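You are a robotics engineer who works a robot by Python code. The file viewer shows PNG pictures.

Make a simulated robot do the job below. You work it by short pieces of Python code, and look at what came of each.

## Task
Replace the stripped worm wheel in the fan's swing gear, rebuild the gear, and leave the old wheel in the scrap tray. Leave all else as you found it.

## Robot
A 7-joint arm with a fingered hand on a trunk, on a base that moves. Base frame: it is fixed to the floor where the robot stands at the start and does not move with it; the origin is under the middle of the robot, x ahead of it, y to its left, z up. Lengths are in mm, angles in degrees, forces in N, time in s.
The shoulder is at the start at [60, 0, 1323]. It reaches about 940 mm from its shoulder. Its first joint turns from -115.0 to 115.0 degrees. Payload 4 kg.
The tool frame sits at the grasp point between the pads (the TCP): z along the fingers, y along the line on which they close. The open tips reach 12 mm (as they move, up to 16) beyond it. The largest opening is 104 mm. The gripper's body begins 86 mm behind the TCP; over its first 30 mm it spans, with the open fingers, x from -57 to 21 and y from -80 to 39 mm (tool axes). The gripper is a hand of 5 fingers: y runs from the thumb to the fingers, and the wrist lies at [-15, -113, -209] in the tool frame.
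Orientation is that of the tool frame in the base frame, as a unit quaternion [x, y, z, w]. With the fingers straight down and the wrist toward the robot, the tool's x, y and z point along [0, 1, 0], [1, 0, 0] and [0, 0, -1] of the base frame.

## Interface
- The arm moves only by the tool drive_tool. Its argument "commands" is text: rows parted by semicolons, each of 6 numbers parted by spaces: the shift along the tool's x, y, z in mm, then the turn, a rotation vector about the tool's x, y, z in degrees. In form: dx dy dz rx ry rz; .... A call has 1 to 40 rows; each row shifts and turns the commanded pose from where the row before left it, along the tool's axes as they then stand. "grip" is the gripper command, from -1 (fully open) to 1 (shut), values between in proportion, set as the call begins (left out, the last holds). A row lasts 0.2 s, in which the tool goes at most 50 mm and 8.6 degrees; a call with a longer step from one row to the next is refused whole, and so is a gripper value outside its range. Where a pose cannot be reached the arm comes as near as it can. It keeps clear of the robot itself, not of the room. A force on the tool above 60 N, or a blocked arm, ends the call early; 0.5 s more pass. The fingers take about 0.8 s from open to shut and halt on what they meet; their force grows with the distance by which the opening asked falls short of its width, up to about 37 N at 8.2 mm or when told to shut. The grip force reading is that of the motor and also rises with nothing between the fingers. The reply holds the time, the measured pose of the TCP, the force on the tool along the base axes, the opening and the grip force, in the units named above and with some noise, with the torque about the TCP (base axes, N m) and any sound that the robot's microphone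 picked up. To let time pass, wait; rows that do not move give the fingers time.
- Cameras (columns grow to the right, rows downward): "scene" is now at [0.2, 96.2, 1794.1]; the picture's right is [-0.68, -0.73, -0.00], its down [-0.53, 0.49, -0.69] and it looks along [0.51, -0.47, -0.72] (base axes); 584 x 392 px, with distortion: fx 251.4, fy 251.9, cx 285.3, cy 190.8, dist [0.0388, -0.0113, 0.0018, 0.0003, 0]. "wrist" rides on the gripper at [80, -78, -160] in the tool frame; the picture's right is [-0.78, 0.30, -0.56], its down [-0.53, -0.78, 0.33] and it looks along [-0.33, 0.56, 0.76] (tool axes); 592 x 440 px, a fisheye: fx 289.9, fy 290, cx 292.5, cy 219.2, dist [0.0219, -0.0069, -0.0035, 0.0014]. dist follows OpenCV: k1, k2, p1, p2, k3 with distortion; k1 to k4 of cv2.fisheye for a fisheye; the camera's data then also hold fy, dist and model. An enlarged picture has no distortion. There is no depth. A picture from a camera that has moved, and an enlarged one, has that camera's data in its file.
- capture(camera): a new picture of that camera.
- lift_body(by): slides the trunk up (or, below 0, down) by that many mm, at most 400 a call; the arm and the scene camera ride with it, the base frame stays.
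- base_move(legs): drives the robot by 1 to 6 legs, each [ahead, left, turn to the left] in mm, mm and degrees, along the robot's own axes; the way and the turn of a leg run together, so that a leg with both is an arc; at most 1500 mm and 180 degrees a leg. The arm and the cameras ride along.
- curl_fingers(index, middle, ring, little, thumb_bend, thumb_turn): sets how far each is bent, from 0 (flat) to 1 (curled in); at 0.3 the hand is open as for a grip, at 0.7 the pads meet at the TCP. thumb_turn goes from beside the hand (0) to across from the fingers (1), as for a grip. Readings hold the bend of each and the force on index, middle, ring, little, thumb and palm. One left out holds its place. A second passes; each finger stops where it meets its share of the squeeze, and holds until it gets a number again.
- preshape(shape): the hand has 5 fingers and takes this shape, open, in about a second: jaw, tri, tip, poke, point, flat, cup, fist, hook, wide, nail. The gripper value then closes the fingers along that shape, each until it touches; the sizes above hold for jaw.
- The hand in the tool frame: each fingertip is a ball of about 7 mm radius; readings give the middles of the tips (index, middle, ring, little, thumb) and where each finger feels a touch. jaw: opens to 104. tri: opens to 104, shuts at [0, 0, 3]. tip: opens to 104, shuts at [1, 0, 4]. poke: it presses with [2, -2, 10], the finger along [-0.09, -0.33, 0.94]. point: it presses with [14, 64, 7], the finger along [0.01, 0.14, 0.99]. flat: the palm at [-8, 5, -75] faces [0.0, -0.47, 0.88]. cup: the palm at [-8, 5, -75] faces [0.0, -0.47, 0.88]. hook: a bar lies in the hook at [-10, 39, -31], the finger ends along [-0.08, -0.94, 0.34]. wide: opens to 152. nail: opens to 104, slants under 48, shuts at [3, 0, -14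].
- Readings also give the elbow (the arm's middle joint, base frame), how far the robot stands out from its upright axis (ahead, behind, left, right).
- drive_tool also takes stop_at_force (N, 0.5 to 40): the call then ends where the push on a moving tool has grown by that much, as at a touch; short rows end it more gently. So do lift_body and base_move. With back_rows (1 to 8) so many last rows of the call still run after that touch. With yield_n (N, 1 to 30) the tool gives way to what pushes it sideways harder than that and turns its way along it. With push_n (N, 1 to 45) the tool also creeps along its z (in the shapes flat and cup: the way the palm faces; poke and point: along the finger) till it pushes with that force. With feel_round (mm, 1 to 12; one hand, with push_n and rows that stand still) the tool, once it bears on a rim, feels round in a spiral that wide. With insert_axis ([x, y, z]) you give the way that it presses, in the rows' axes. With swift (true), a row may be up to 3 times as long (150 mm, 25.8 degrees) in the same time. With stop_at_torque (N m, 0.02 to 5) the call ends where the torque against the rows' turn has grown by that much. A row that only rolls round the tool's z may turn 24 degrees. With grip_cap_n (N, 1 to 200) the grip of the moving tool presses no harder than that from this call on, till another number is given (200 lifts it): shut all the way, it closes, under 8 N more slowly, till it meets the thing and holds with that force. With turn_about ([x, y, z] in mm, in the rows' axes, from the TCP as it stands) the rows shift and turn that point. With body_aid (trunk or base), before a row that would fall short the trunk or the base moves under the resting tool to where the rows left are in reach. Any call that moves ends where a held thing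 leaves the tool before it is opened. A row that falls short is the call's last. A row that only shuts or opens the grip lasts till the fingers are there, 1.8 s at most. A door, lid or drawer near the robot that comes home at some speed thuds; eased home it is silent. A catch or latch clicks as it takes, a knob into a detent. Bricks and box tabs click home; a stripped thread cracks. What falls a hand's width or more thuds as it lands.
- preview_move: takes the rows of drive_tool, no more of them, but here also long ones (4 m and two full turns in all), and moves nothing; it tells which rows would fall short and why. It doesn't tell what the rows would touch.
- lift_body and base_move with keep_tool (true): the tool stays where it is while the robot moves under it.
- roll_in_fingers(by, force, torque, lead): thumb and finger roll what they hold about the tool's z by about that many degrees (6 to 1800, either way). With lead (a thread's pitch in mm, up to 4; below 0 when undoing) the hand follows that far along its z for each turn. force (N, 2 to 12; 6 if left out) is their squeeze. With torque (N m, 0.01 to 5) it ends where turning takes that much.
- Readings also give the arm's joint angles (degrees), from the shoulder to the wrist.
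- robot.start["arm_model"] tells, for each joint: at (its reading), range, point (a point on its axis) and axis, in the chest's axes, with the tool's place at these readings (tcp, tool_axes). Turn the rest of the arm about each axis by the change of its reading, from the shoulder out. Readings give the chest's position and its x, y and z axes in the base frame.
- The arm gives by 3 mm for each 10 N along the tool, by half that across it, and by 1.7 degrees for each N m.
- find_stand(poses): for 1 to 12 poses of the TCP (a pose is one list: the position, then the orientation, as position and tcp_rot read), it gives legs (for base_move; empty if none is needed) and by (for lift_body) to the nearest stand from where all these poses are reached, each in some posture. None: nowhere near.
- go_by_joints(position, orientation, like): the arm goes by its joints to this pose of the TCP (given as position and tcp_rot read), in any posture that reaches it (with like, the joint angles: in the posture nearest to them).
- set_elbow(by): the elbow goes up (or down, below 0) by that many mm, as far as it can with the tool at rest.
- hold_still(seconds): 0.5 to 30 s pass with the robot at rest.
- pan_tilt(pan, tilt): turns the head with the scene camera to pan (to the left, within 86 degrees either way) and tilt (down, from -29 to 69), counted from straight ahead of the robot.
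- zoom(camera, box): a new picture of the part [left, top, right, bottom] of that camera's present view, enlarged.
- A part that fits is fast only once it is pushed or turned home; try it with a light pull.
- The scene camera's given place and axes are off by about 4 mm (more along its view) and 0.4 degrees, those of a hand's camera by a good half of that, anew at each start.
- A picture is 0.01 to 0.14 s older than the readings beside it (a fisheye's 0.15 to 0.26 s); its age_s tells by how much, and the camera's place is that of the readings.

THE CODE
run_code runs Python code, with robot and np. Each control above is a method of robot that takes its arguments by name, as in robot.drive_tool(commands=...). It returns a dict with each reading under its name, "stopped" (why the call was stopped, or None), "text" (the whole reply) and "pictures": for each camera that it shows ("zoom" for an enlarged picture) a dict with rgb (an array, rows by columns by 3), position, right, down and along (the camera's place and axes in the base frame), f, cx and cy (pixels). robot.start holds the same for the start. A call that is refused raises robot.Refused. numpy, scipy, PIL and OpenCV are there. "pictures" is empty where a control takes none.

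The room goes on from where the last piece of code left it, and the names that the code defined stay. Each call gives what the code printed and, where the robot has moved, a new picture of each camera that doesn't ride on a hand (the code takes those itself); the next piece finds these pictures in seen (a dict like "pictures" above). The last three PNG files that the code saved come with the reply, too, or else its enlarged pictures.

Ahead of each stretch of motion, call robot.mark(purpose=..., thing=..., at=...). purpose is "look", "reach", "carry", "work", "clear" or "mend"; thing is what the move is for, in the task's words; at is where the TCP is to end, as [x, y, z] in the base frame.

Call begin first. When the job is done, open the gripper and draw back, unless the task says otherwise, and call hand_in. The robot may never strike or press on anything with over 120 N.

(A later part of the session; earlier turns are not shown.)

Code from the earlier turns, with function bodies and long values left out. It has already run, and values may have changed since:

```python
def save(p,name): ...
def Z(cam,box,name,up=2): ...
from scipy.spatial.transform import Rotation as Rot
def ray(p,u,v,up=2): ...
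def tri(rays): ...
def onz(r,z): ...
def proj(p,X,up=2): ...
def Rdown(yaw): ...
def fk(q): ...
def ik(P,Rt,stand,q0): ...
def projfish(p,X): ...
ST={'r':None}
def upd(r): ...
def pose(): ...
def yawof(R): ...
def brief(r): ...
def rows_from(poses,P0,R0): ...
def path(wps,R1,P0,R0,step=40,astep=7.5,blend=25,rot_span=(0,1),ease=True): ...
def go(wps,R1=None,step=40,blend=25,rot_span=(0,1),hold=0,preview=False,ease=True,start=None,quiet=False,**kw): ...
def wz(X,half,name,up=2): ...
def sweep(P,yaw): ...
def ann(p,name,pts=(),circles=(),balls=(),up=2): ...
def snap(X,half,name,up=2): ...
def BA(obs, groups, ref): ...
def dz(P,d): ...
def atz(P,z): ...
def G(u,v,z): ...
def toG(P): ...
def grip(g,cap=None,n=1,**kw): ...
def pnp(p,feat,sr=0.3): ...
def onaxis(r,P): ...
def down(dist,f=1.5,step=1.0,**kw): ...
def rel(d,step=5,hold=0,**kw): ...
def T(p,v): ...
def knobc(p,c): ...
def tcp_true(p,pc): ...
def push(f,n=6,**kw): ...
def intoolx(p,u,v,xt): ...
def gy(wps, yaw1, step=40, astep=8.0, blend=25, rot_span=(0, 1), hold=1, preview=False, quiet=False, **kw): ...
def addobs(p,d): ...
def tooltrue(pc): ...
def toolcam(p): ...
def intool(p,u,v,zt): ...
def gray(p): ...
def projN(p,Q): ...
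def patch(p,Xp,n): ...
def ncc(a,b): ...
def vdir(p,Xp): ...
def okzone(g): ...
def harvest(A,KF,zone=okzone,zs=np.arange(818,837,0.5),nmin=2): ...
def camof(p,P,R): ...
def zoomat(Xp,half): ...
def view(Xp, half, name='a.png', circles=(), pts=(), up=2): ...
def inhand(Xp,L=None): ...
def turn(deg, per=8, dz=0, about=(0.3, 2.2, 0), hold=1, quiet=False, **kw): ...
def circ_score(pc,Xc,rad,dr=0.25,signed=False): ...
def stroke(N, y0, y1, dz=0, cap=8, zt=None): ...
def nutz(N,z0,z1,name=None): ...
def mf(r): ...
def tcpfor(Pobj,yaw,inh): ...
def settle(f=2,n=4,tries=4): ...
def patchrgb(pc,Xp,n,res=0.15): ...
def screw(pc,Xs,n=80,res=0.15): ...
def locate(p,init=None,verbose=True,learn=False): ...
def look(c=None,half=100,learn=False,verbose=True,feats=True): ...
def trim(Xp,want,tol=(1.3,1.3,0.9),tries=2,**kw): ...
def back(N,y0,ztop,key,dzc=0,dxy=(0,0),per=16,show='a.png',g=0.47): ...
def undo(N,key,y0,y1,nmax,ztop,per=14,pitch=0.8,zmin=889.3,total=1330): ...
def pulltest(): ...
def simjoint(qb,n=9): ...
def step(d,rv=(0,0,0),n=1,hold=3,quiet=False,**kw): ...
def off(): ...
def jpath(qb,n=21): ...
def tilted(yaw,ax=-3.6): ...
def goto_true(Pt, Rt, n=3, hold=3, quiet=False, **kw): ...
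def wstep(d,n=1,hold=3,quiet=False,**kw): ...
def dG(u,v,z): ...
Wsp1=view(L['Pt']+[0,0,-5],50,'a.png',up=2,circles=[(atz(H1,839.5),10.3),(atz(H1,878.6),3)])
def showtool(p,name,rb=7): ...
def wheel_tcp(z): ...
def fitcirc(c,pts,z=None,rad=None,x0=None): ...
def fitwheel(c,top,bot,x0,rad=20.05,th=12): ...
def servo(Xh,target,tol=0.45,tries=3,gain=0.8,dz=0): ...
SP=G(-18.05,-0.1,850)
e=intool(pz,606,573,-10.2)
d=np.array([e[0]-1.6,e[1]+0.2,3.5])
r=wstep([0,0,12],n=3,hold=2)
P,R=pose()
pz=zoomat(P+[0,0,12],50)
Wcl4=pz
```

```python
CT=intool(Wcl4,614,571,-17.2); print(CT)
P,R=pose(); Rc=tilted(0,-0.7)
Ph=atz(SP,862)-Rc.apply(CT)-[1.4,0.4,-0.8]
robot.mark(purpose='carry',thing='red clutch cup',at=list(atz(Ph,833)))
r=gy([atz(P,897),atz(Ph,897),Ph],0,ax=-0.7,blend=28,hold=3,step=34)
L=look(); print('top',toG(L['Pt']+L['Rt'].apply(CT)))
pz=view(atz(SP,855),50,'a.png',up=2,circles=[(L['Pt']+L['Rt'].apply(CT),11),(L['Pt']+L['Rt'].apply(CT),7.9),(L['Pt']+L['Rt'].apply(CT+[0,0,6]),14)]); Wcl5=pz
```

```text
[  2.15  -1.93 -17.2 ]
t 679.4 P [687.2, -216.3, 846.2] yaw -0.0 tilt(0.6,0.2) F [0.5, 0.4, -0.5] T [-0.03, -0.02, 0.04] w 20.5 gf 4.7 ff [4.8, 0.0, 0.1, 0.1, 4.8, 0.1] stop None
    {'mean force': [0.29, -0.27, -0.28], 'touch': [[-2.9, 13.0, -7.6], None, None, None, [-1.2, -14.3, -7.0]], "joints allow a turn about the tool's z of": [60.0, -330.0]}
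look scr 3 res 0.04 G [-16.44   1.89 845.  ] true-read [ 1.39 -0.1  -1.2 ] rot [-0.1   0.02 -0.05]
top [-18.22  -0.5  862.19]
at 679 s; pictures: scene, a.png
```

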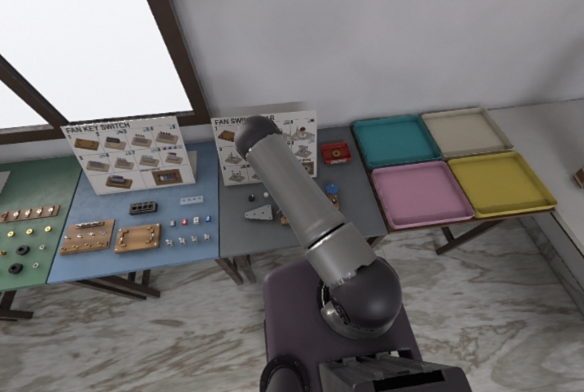

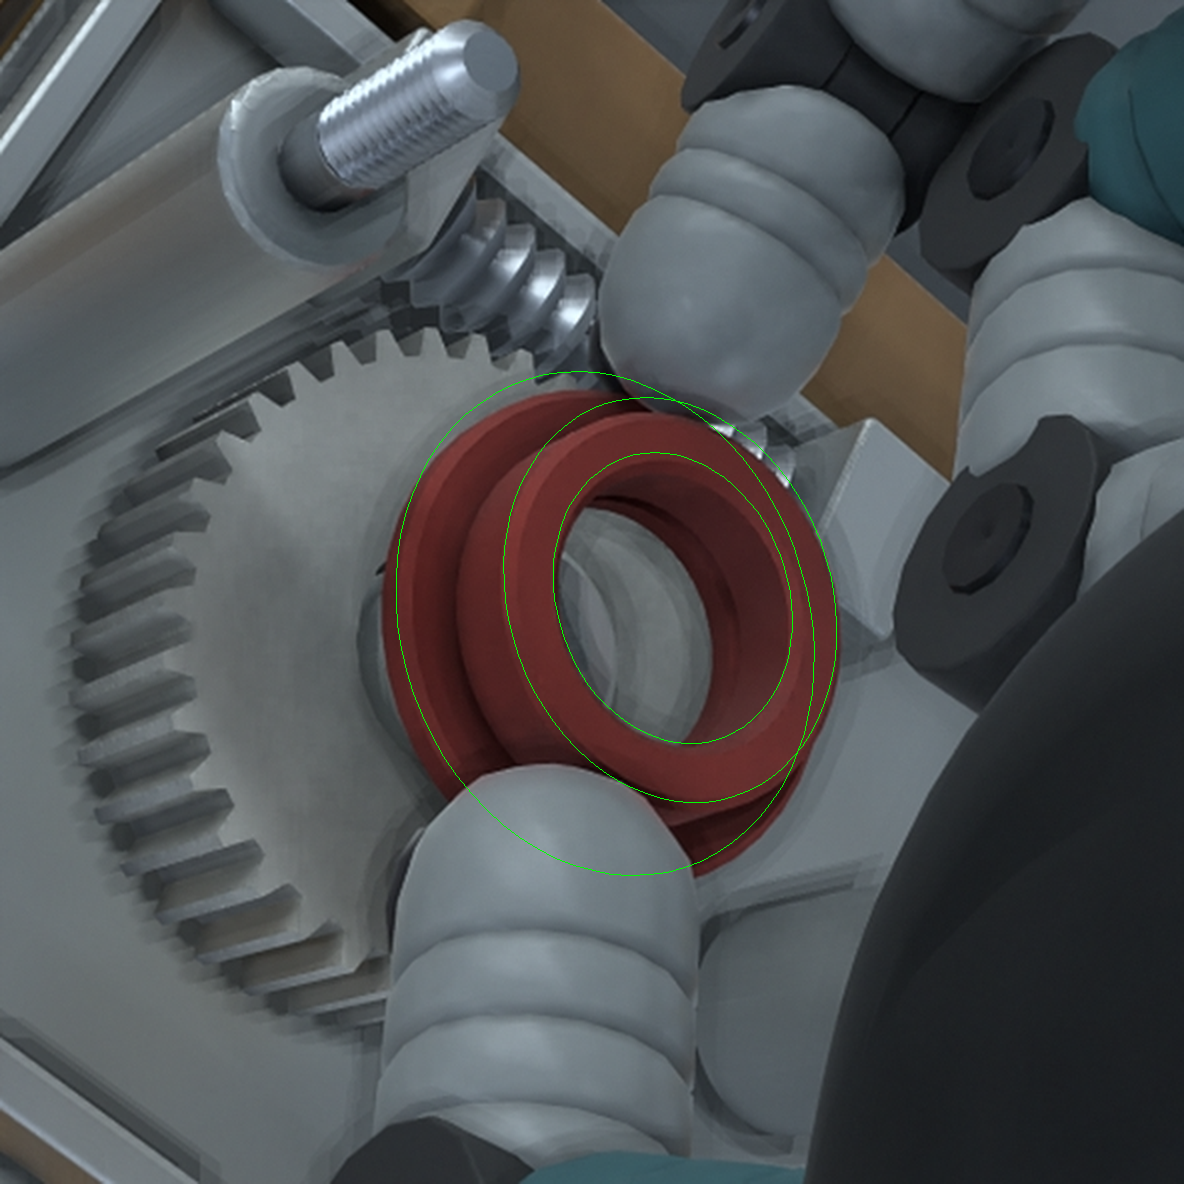

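```python
CT=intool(Wcl5,679,608,-17.2); print(CT,toG(L['Pt']+L['Rt'].apply(CT)))
e=SP-(L['Pt']+L['Rt'].apply(CT)); e[2]=0
P,R=pose()
ds=[e*0.5+[0,0,-2]]*2+[np.array([0,0,-1.5])]*4
rows=['%.3f %.3f %.3f 0 0 0'%tuple(R.inv().apply(d)) for d in ds]+['0 0 0 0 0 0']*3
r=upd(robot.drive_tool(commands='; '.join(rows),stop_at_force=3)); brief(r)
L=look(); print('top',toG(L['Pt']+L['Rt'].apply(CT)))
pz=view(atz(SP,848),50,'a.png',up=2,circles=[(L['Pt']+L['Rt'].apply(CT),11)])
```

```text
[  1.72  -2.44 -17.2 ] [-17.72  -0.93 862.18]
t 681.3 P [687.4, -217.8, 837.1] yaw -0.0 tilt(0.6,0.2) F [-0.1, 0.0, 0.2] T [-0.01, -0.03, -0.01] w 20.8 gf 5.1 ff [4.9, 0.0, 0.0, 0.1, 5.1, 0.0] stop None
    {'mean force': [-0.11, 0.43, 0.33], 'touch': [[-1.3, 12.8, -6.9], None, None, None, [-0.3, -14.0, -7.2]], "joints allow a turn about the tool's z of": [60.0, -330.0]}
look scr 3 res 0.03 G [-16.73   2.22 836.56] true-read [ 1.56  1.64 -0.54] rot [-0.08  0.01 -0.05]
top [-18.    -0.6  853.74]
at 681 s; pictures: scene, a.png
```

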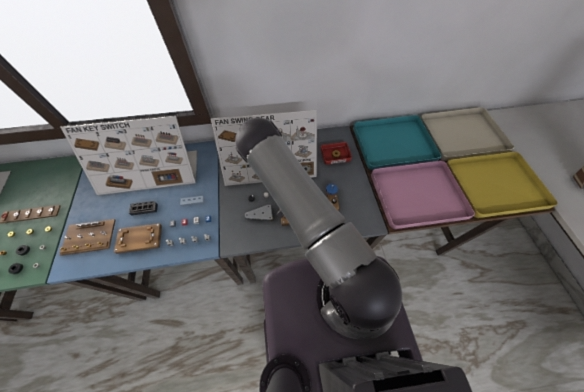

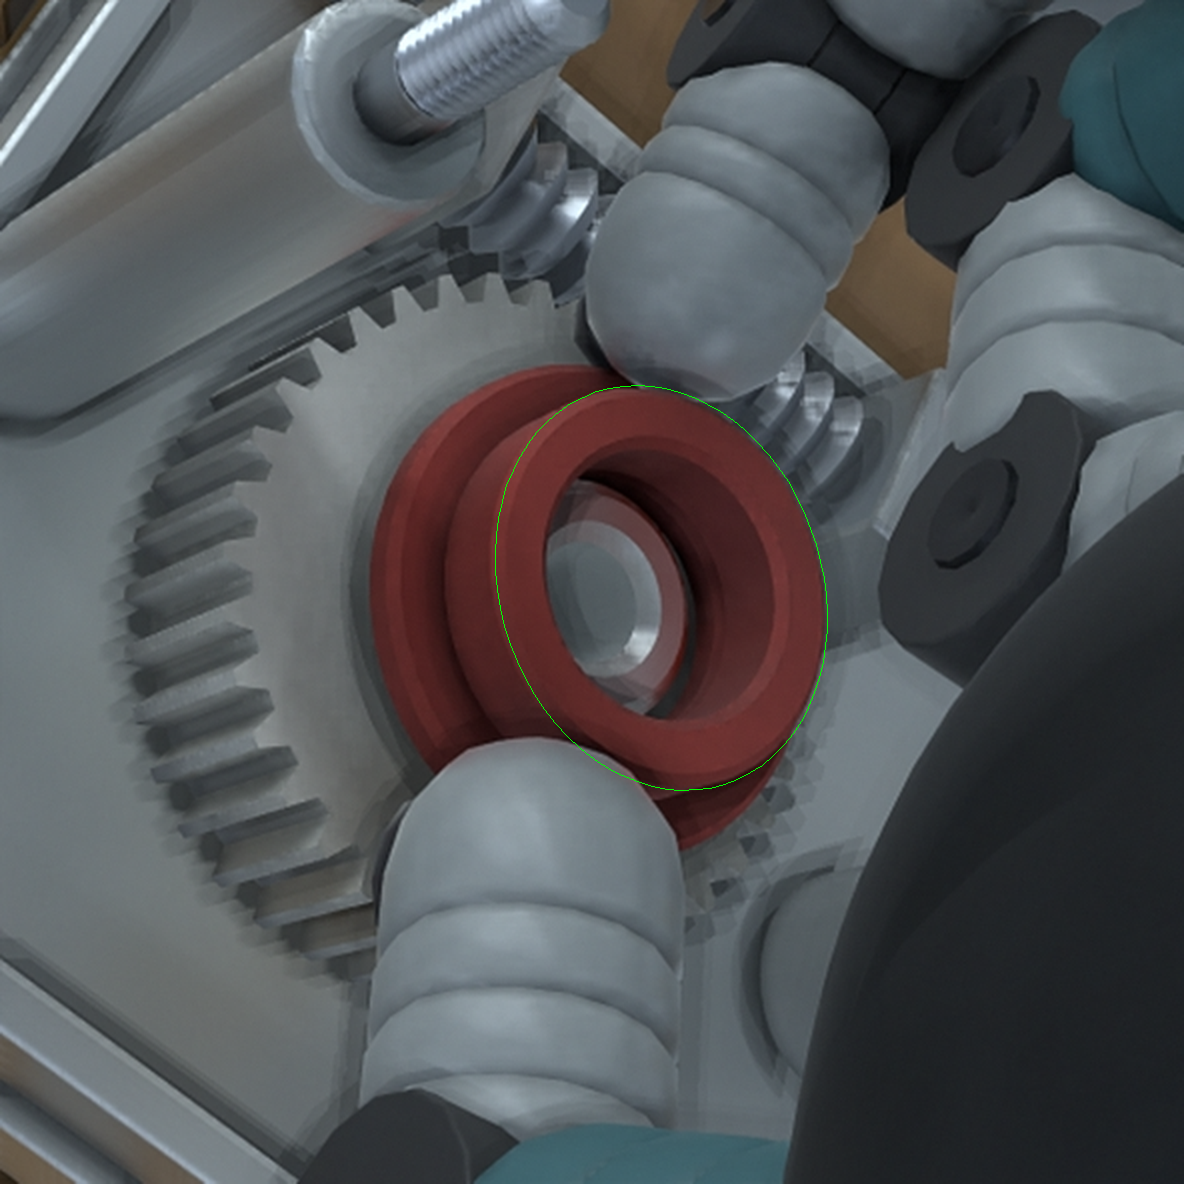

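```python
r=upd(robot.drive_tool(commands='0 0.3 1.5 0 0 0; '+'; '.join(['0 0 0 0 0 0']*6),push_n=2)); brief(r)
L=look(); print('top',toG(L['Pt']+L['Rt'].apply(CT)))
if L['Pt'][2]<834:
    robot.mark(purpose='clear',thing='red clutch cup',at=ST['r']['position'])
    r=upd(robot.drive_tool(commands='0 0 -0.4 0 0 0; 0 0 0 0 0 0; 0 0 0 0 0 0',grip=0.3)); brief(r)
    L=look()
pz=view(atz(SP,848),50,'a.png',up=2,circles=[(atz(SP,849),10.4),(atz(SP,843),14)])
```

```text
t 682.9 P [687.8, -215.9, 834.0] yaw -0.0 tilt(0.6,0.2) F [-0.2, -0.4, 2.1] T [0.04, -0.02, -0.04] w 20.8 gf 4.5 ff [6.4, 0.1, 0.1, 0.0, 5.3, 0.0] stop None
    {'mean force': [-0.1, -0.11, 0.92], 'touch': [[-0.3, 13.4, -7.5], None, None, None, [-0.5, -14.1, -6.4]], "joints allow a turn about the tool's z of": [60.0, -330.0]}
look scr 3 res 0.04 G [-16.98   2.63 832.94] true-read [ 1.6  -0.08 -1.06] rot [-0.07 -0.02 -0.07]
top [-18.25  -0.2  850.12]
t 684.4 P [687.8, -216.4, 833.9] yaw -0.0 tilt(0.6,0.2) F [-0.3, 0.3, 0.1] T [0.01, 0.02, -0.03] w 36.3 gf 0.1 ff [0.1, 0.1, 0.0, 0.0, 0.0, 0.0] stop None
    {'mean force': [0.13, 0.0, -0.19], "joints allow a turn about the tool's z of": [60.0, -330.0]}
look scr 3 res 0.03 G [-16.92   2.44 832.23] true-read [ 1.4   0.4  -1.67] rot [-0.08  0.02 -0.04]
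at 684 s; pictures: scene, a.png
```

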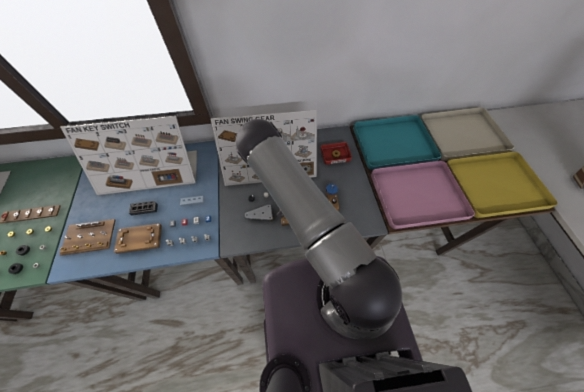

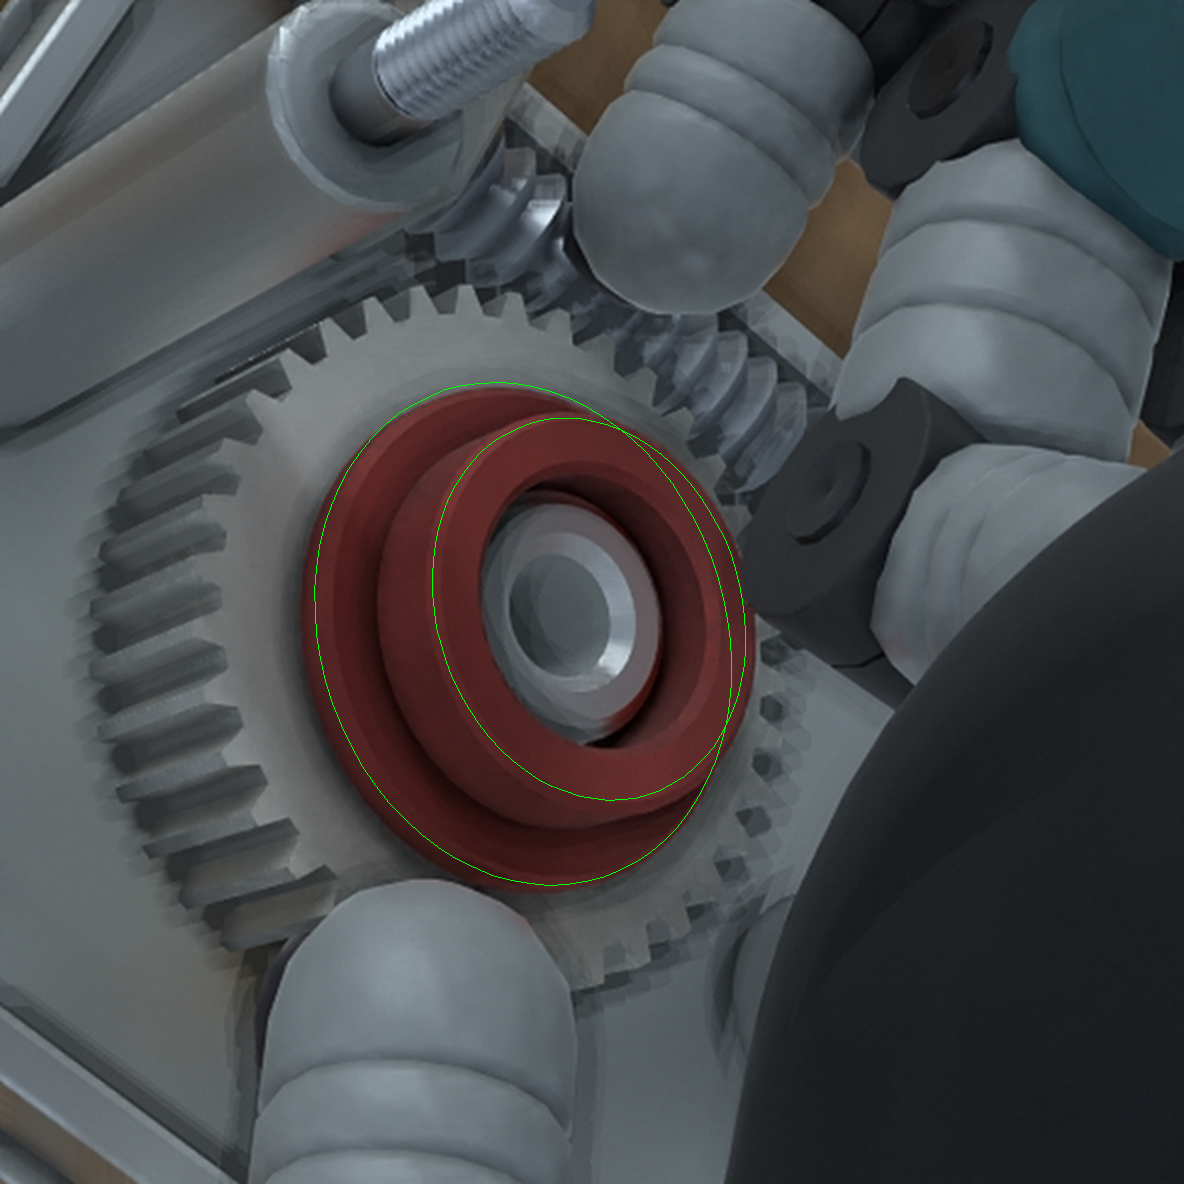

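```python
P,R=pose()
SH=G(148.9,7.5,858)
Ph=atz(SH,905)
robot.mark(purpose='reach',thing='spindle with spring',at=list(atz(SH,861)))
r=gy([atz(P,905),Ph],8,ax=-2,blend=30,hold=1,rot_span=(0.3,1))
r=upd(robot.preshape(shape='tip'))
r=upd(robot.drive_tool(commands='0 0 4 0 0 0; 0 0 4 0 0 0; 0 0 0 0 0 0; 0 0 0 0 0 0',grip=0.55)); brief(r); print(r['fingertips'],r['joint angles'])
L=look()
pz=view(atz(SH,860),50,'a.png',up=2,circles=[(atz(SH,838.3),10.1),(atz(SH,877.5),3)]); Wsp2=pz
```

```text
t 686.7 P [670.8, -381.1, 905.3] yaw 8.0 tilt(1.8,0.1) F [-1.1, -0.2, 0.2] T [-0.01, 0.0, 0.01] w 36.5 gf 0.0 ff [0.1, 0.0, 0.0, 0.0, 0.1, 0.0] stop None
    {"joints allow a turn about the tool's z of": [250.0, -300.0]}
t 689.1 P [672.0, -381.2, 896.8] yaw 7.9 tilt(1.8,0.1) F [-0.1, 0.1, 0.1] T [0.03, -0.01, -0.02] w 26.0 gf 0.7 ff [0.0, 0.1, 0.0, 0.0, 0.0, 0.0] stop None
    {'mean force': [-0.21, 0.26, 0.39], "joints allow a turn about the tool's z of": [250.0, -300.0]}
[[0.6, 19.7, 4.1], [-8.6, -4.4, -47.3], [-24.8, -7.2, -54.5], [-35.7, -8.5, -61.8], [0.7, -22.1, 3.5]] [-2.6, 78.7, -34.5, 107.3, -45.5, -61.3, 33.9]
look scr 4 res 0.06 G [148.43  10.74 896.58] true-read [ 0.87  0.44 -0.22] rot [-0.07  0.11 -0.04]
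at 689 s; pictures: scene, a.png
```

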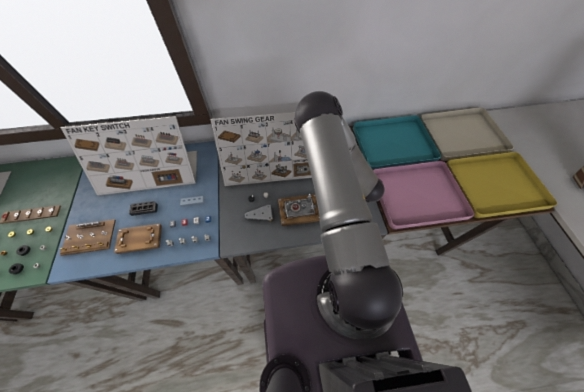

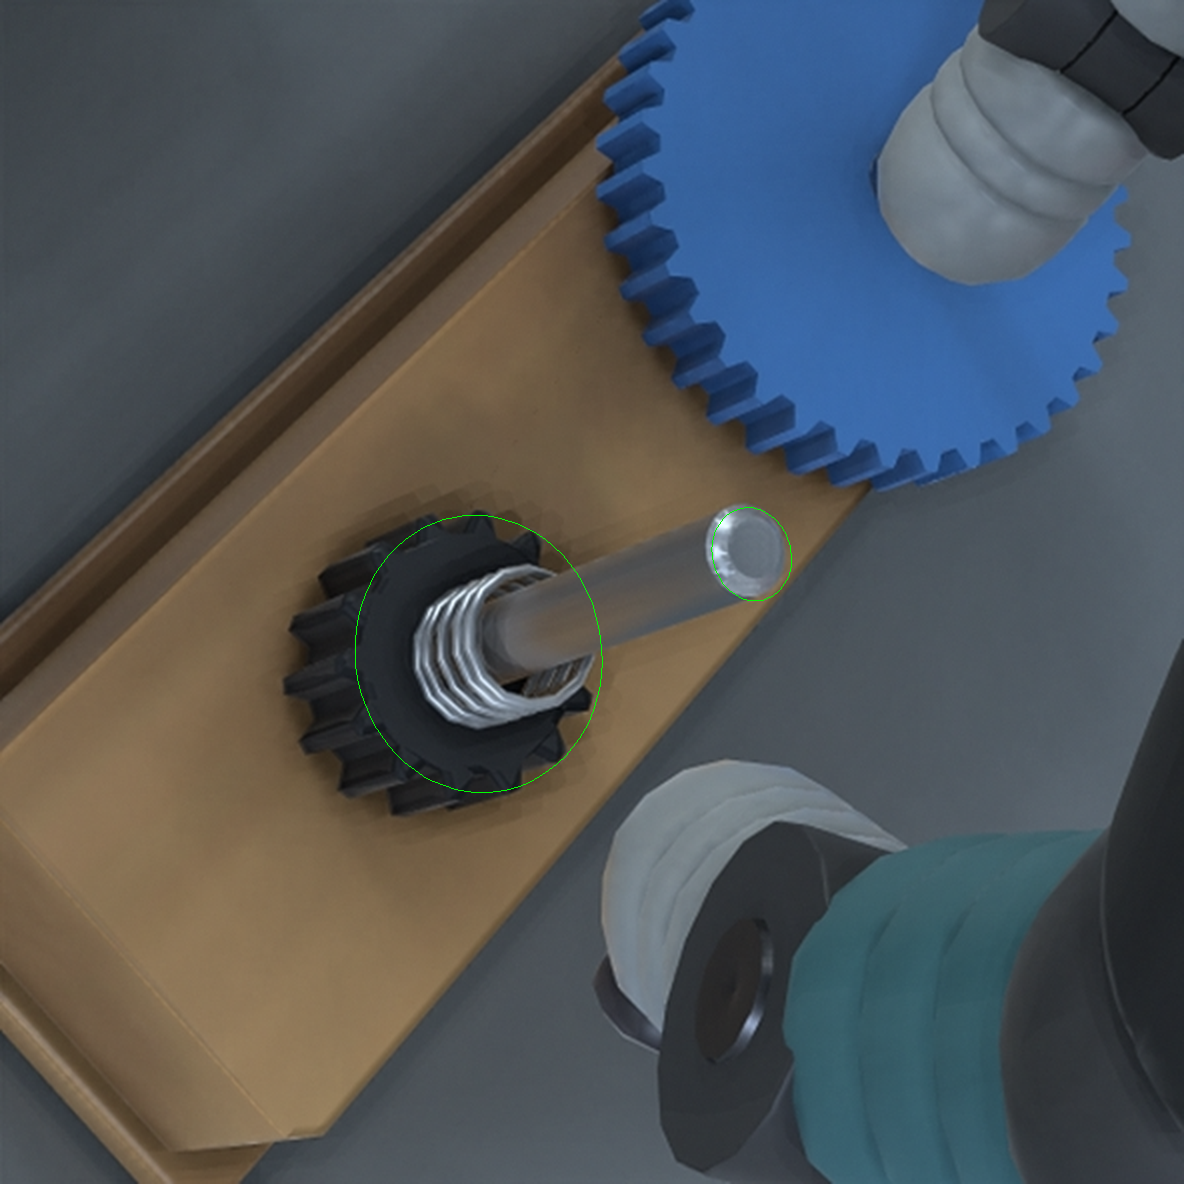

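```python
x,e=tri([ray(Wsp2['c'],753,550),ray(Wsp1['c'],1063,408)]); print(toG(x),e); STOP=x
SH=atz(0.5*(x+G(148.9,7.5,838)),857.5)
Rs=tilted(8,-2); Pt=SH-Rs.apply([0.7,-1.2,3.5])
goto_true(Pt,Rs,n=5,grip=0.7)
L=look(); print(inhand(SH),ST['r']['fingertips'])
pz=view(atz(SH,858),45,'a.png',up=2,circles=[(atz(SH,838.3),10.1),(STOP,2)])
```

```text
[148.46   7.23 878.67] [0.11, 0.11]
t 690.8 P [667.7, -381.8, 860.2] yaw 7.9 tilt(2.3,0.6) F [0.8, 0.0, -0.5] T [0.01, 0.03, 0.03] w 13.8 gf 0.0 ff [0.0, 0.0, 0.1, 0.0, 0.0, 0.0] stop None
    {'mean force': [-0.1, 0.19, 0.05], "joints allow a turn about the tool's z of": [250.0, -260.0]}
look scr 4 res 0.08 G [149.03   7.37 860.26] true-read [1.76 0.94 0.06] rot [-0.22  0.1  -0.06]
[ 0.34 -0.01  2.76] [[0.2, 14.6, 4.5], [-8.6, -4.4, -47.3], [-24.4, -7.0, -55.7], [-36.9, -7.8, -61.6], [0.3, -14.5, 2.5]]
at 691 s; pictures: scene, a.png
```

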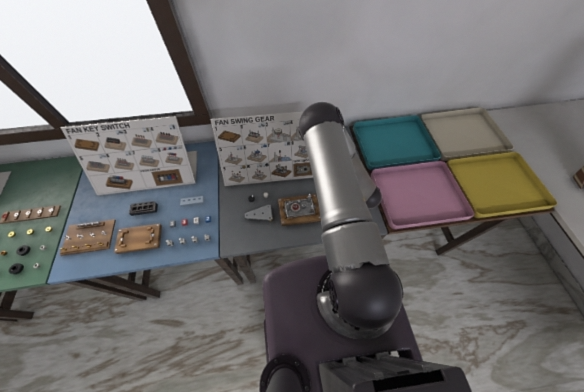

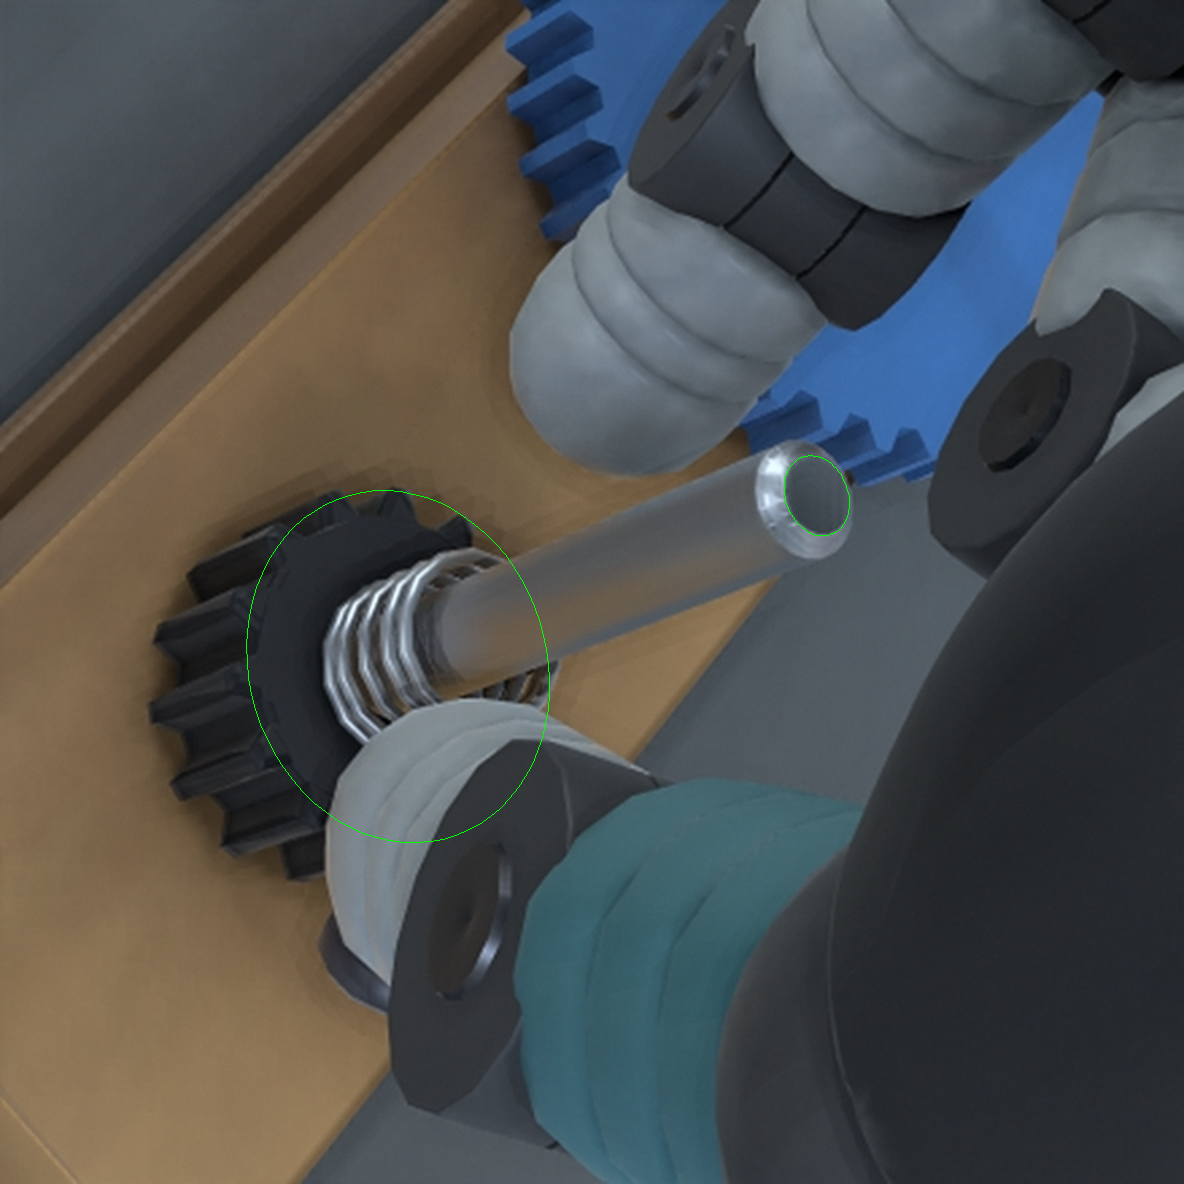

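```python
robot.mark(purpose='work',thing='spindle with spring',at=ST['r']['position'])
r=upd(robot.drive_tool(commands='0 0 0 0 0 0',grip=1,grip_cap_n=5)); brief(r)
r=step([0,0,0],hold=2); print(r['fingertips'])
L=look(); print(inhand(SH))
pz=view(atz(SH,858),45,'a.png',up=2,circles=[(atz(SH,838.3),10.1),(STOP,2)])
```

```text
t 692.3 P [667.7, -381.8, 860.2] yaw 7.9 tilt(2.3,0.6) F [0.3, -0.1, 0.2] T [0.02, -0.02, -0.02] w 2.1 gf 3.2 ff [2.5, 0.0, 0.0, 0.0, 2.4, 0.1] stop None
    {'mean force': [-0.17, -0.12, 0.38], 'touch': [[-1.2, 2.3, 3.5], None, None, None, [-0.6, -1.5, 3.3]], "joints allow a turn about the tool's z of": [250.0, -260.0]}
t 693.0 P [667.8, -381.8, 860.2] yaw 7.9 tilt(2.3,0.6) F [0.0, 0.3, 0.2] T [-0.04, -0.03, 0.01] w 2.1 gf 3.2 ff [2.4, 0.0, 0.0, 0.1, 2.4, 0.0] stop None
    {'mean force': [0.47, -0.18, -0.1], 'touch': [[-0.9, 2.5, 4.4], None, None, None, [-0.9, -2.8, 2.8]], "joints allow a turn about the tool's z of": [250.0, -260.0]}
[[0.4, 7.8, 3.1], [-8.7, -4.0, -53.6], [-25.5, -6.1, -62.1], [-36.2, -6.7, -65.6], [0.3, -7.5, 2.9]]
look scr 3 res 0.02 G [149.12   7.45 859.61] true-read [ 1.72  0.85 -0.59] rot [-0.09 -0.11 -0.03]
[ 0.44 -0.05  2.11]
at 693 s; pictures: scene, a.png
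```

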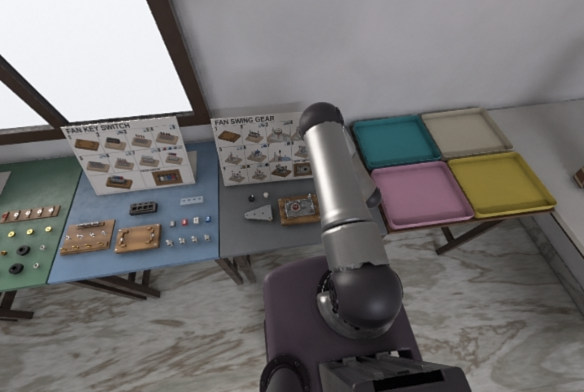

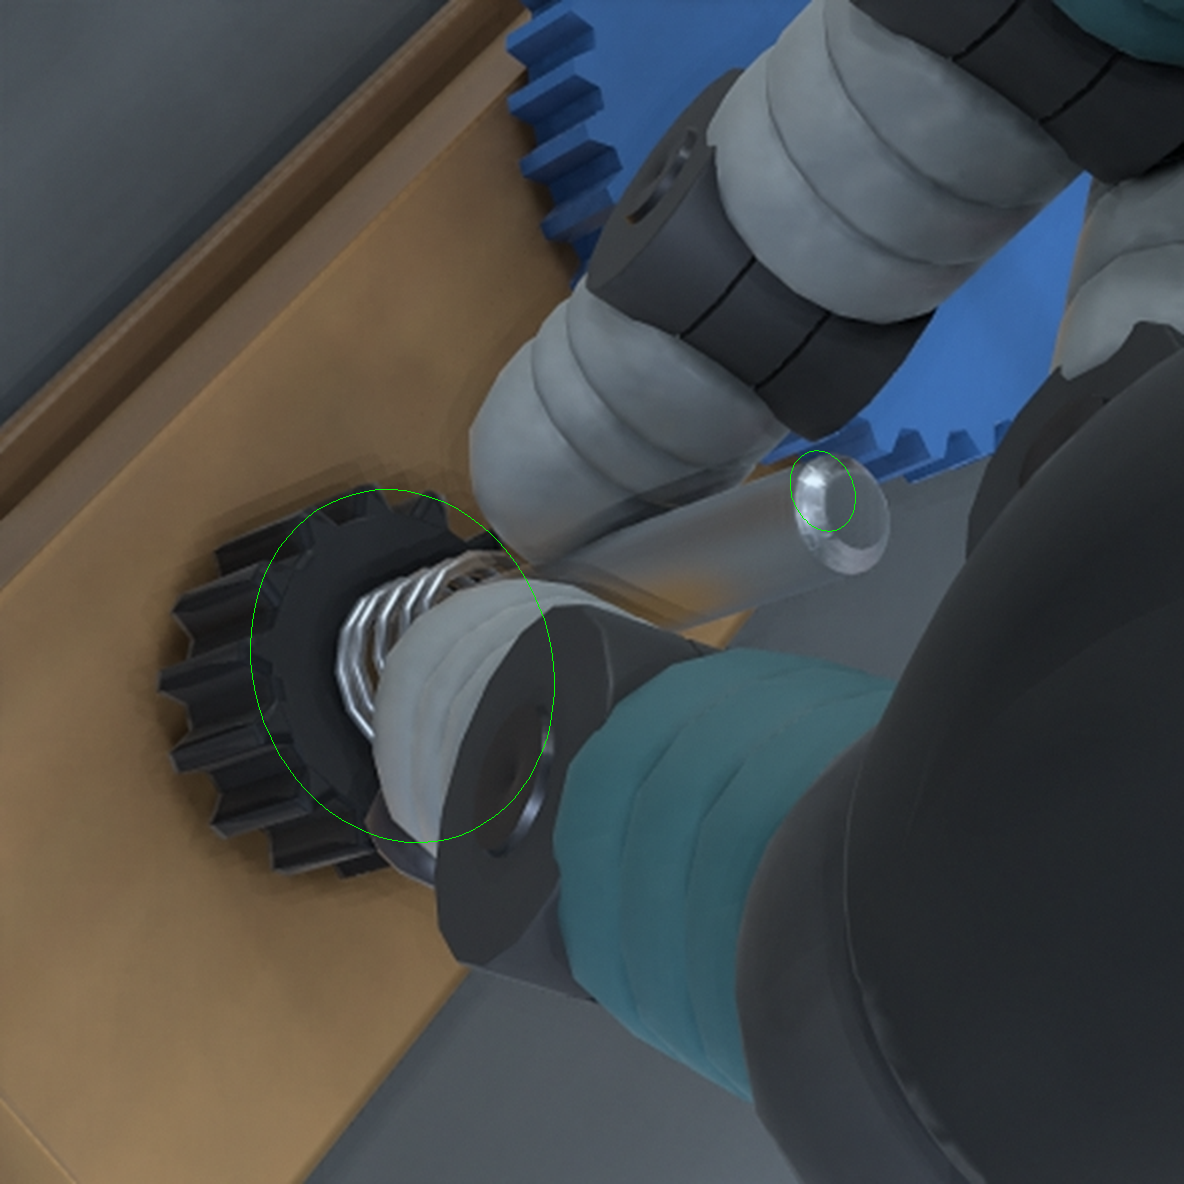

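```python
robot.mark(purpose='carry',thing='spindle with spring',at=list(np.array(ST['r']['position'])+[0,0,9]))
r=wstep([0,0,9],n=3,hold=4); print(r['fingertips'])
L=look()
pz=view(atz(SH,866),45,'a.png',up=2,circles=[(atz(SH,847.3),10.1),(STOP+[0,0,9],2)]); Wsp3=pz
```

```text
t 695.0 P [667.5, -380.9, 869.0] yaw 7.9 tilt(2.3,0.6) F [-0.2, 0.5, -0.9] T [0.02, 0.02, -0.03] w 2.1 gf 3.1 ff [2.5, 0.1, 0.0, 0.0, 2.5, 0.1] stop None
    {'mean force': [-0.19, -0.24, -0.24], 'touch': [[-0.7, 3.2, 4.7], None, None, None, [-1.0, -2.1, 2.4]], "joints allow a turn about the tool's z of": [250.0, -300.0]}
[[0.4, 7.8, 3.1], [-8.7, -4.0, -53.6], [-25.5, -6.1, -62.1], [-36.2, -6.7, -65.6], [0.3, -7.5, 2.9]]
look scr 4 res 0.05 G [149.35   7.28 868.42] true-read [ 1.82 -0.26 -0.58] rot [-0.2   0.08 -0.04]
at 695 s; pictures: scene, a.png
```

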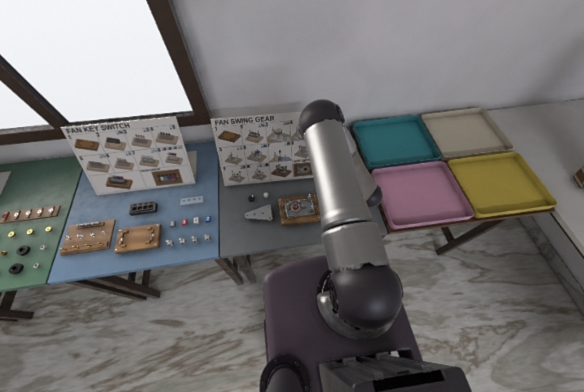

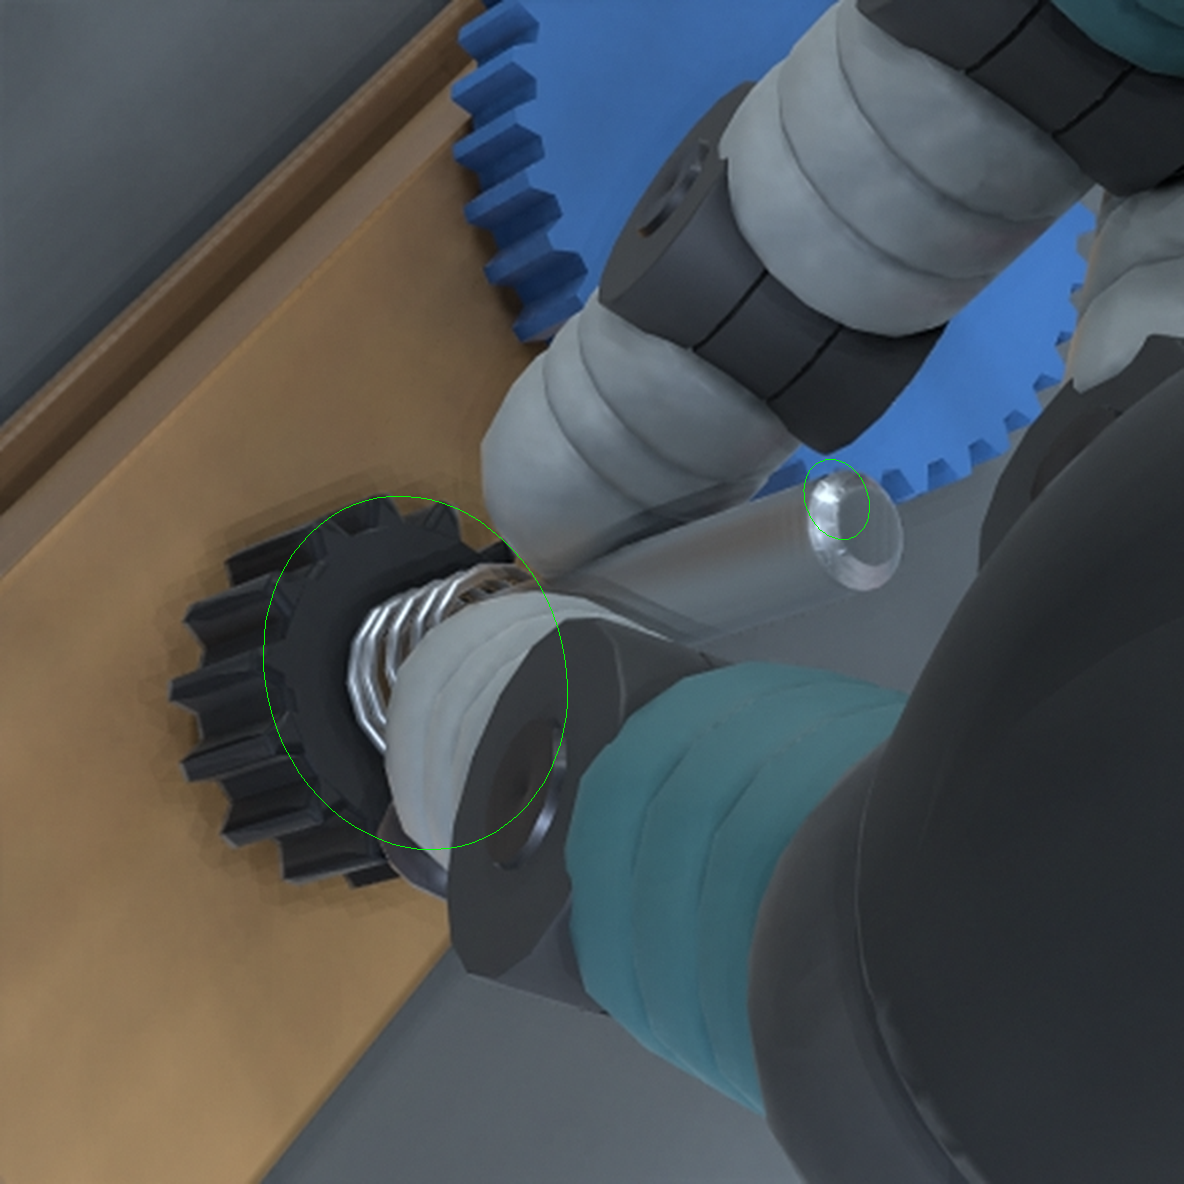

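```python
P,R=pose()
TIPH=np.array([0.3,-1.6,47.6])
Ph=atz(SP,857)-Rs.apply(TIPH)-[1.4,0.3,-0.9]
robot.mark(purpose='carry',thing='spindle with spring',at=list(atz(Ph,882)))
r=gy([atz(P,945),atz(Ph,945),Ph],8,ax=-2,blend=28,hold=4,step=26)
L=look()
pz=view(L['Pt']+[0,0,-18],50,'a.png',up=2,circles=[(L['Pt']+L['Rt'].apply(TIPH),3),(atz(SP,846.5),4.3)]); Wsp4=pz
```

```text
t 698.9 P [685.9, -215.3, 905.5] yaw 8.4 tilt(2.2,0.2) F [-0.3, 0.3, 0.0] T [-0.03, 0.03, -0.01] w 2.1 gf 2.8 ff [2.4, 0.0, 0.0, 0.0, 2.3, 0.0] stop None
    {'mean force': [0.24, -0.31, -0.56], 'touch': [[-0.5, 3.0, 3.7], None, None, None, [0.3, -2.2, 2.0]], "joints allow a turn about the tool's z of": [230.0, -320.0]}
look scr 3 res 0.03 G [-18.81   0.05 904.55] true-read [ 1.22  1.52 -0.95] rot [-0.07  0.07 -0.15]
at 699 s; pictures: scene, a.png
```

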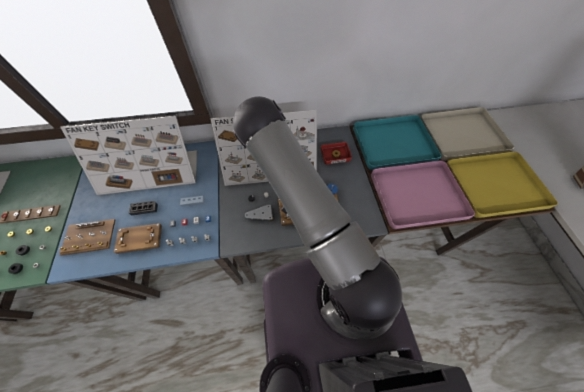

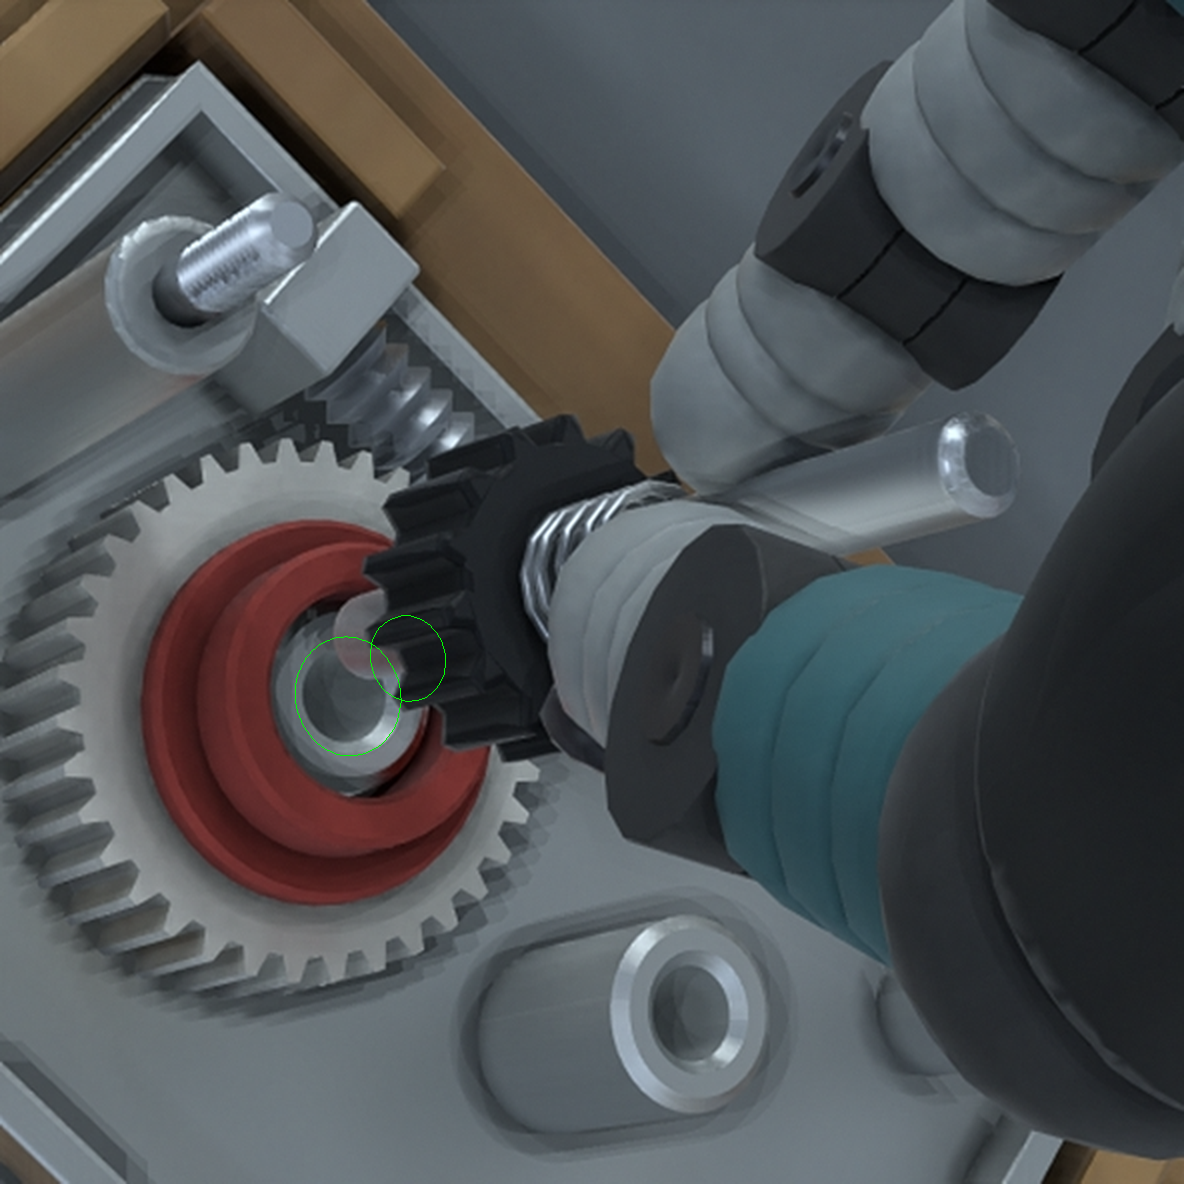

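```python
def spin_meas(p,uvt,uvs):
    L=ST['L']; T=onz(ray(p['c'],*uvt),L['Pt'][2]+19.0); S=onz(ray(p['c'],*uvs),L['Pt'][2]-46.0)
    print('top',toG(T).round(2),'stub',toG(S).round(2),'lean',np.degrees((toG(T)-toG(S))[:2]/65).round(1)); return inhand(T),inhand(S)
Th,Sh=spin_meas(Wsp4,(989,462),(372,636)); print(Th,Sh)
pz=view(L['Pt']+L['Rt'].apply(Sh),16,'a.png',up=2,circles=[(L['Pt']+L['Rt'].apply(Sh),3),(atz(SP,846.5),4.3)])
```

```text
top [-17.43  -0.1  923.55] stub [-22.53  -1.46 858.55] lean [4.5 1.2]
[ -1.33   0.15 -19.  ] [ 4.1  -2.07 45.95]
at 699 s; pictures: a.png
```

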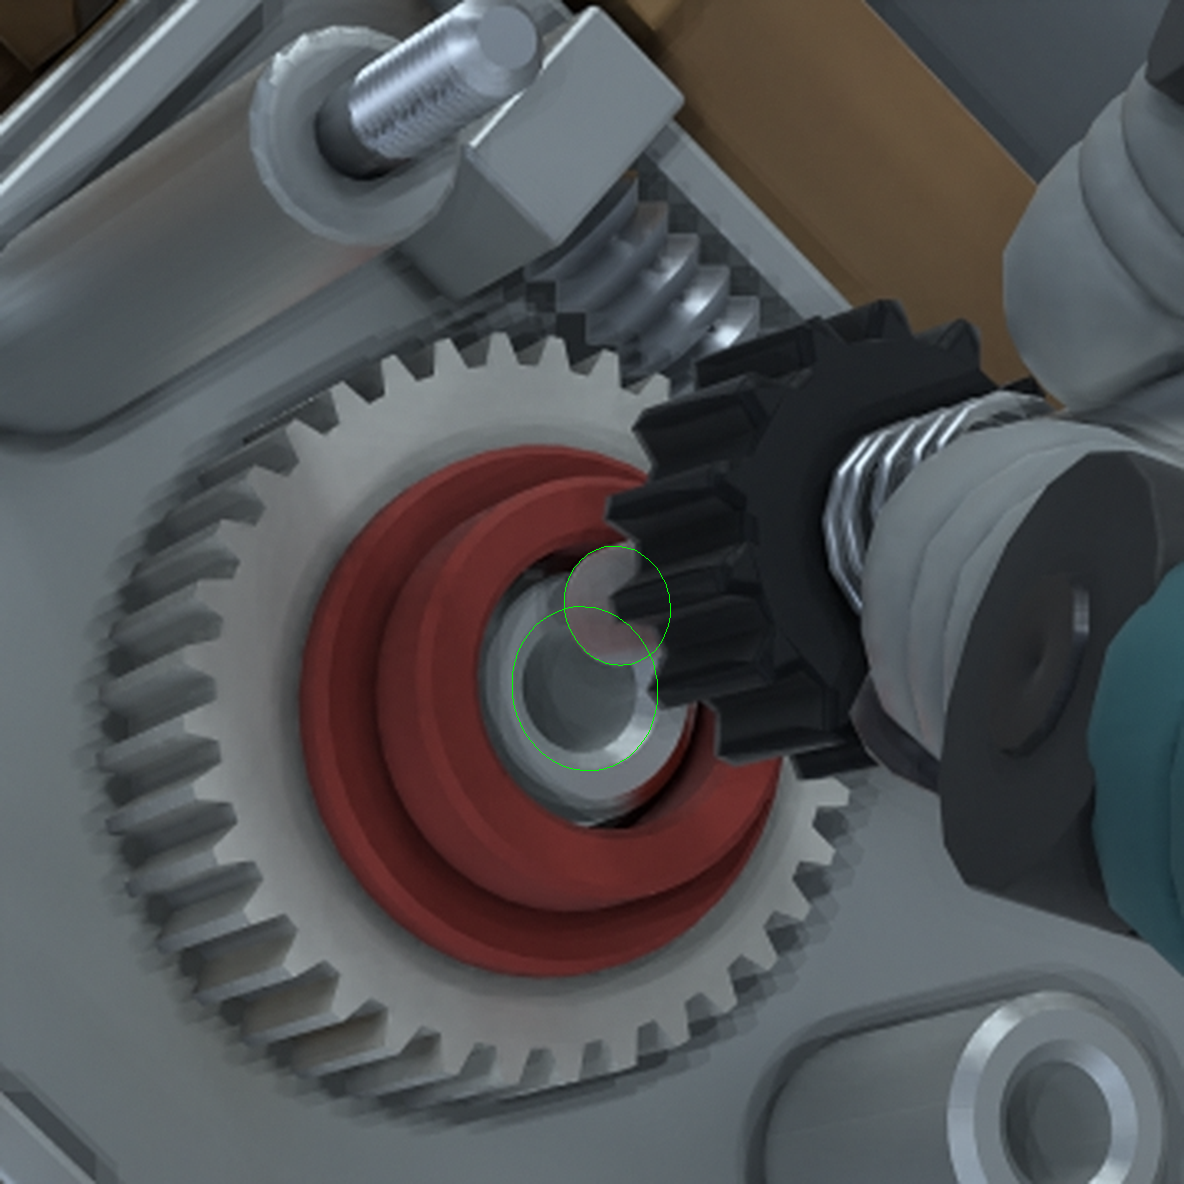

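```python
def upright(Th,Sh,R0):
    a=R0.apply(Th-Sh); a/=np.linalg.norm(a); ax=np.cross(a,[0,0,1]); ang=np.arcsin(np.linalg.norm(ax))
    return Rot.from_rotvec(ax/np.linalg.norm(ax)*ang)*R0
Ru=upright(Th,Sh,L['Rt']); Pt=atz(SP,851)-Ru.apply(Sh)
goto_true(Pt,Ru,n=4,hold=4)
L=look(); print(toG(L['Pt']+L['Rt'].apply(Sh)),toG(L['Pt']+L['Rt'].apply(Th)))
pz=view(L['Pt']+[0,0,-18],50,'a.png',up=2,circles=[(L['Pt']+L['Rt'].apply(Sh),3),(L['Pt']+L['Rt'].apply(Th),2),(atz(SP,846.5),4.3)]); Wsp5=pz
```

```text
t 700.5 P [685.0, -216.0, 897.4] yaw 8.4 tilt(2.6,-4.4) F [-0.1, -0.8, -0.9] T [-0.02, 0.01, 0.03] w 1.5 gf 2.4 ff [2.5, 0.0, 0.0, 0.0, 2.5, 0.0] stop None
    {'mean force': [0.3, -0.13, -0.26], 'touch': [[0.0, 3.1, 4.1], None, None, None, [-1.0, -2.6, 3.5]], "joints allow a turn about the tool's z of": [60.0, -320.0]}
look scr 3 res 0.01 G [-17.39  -0.11 897.31] true-read [ 1.75  0.84 -0.09] rot [-0.04  0.06 -0.06]
[-17.52  -0.74 851.14] [-17.49  -0.63 916.35]
at 701 s; pictures: scene, a.png
```

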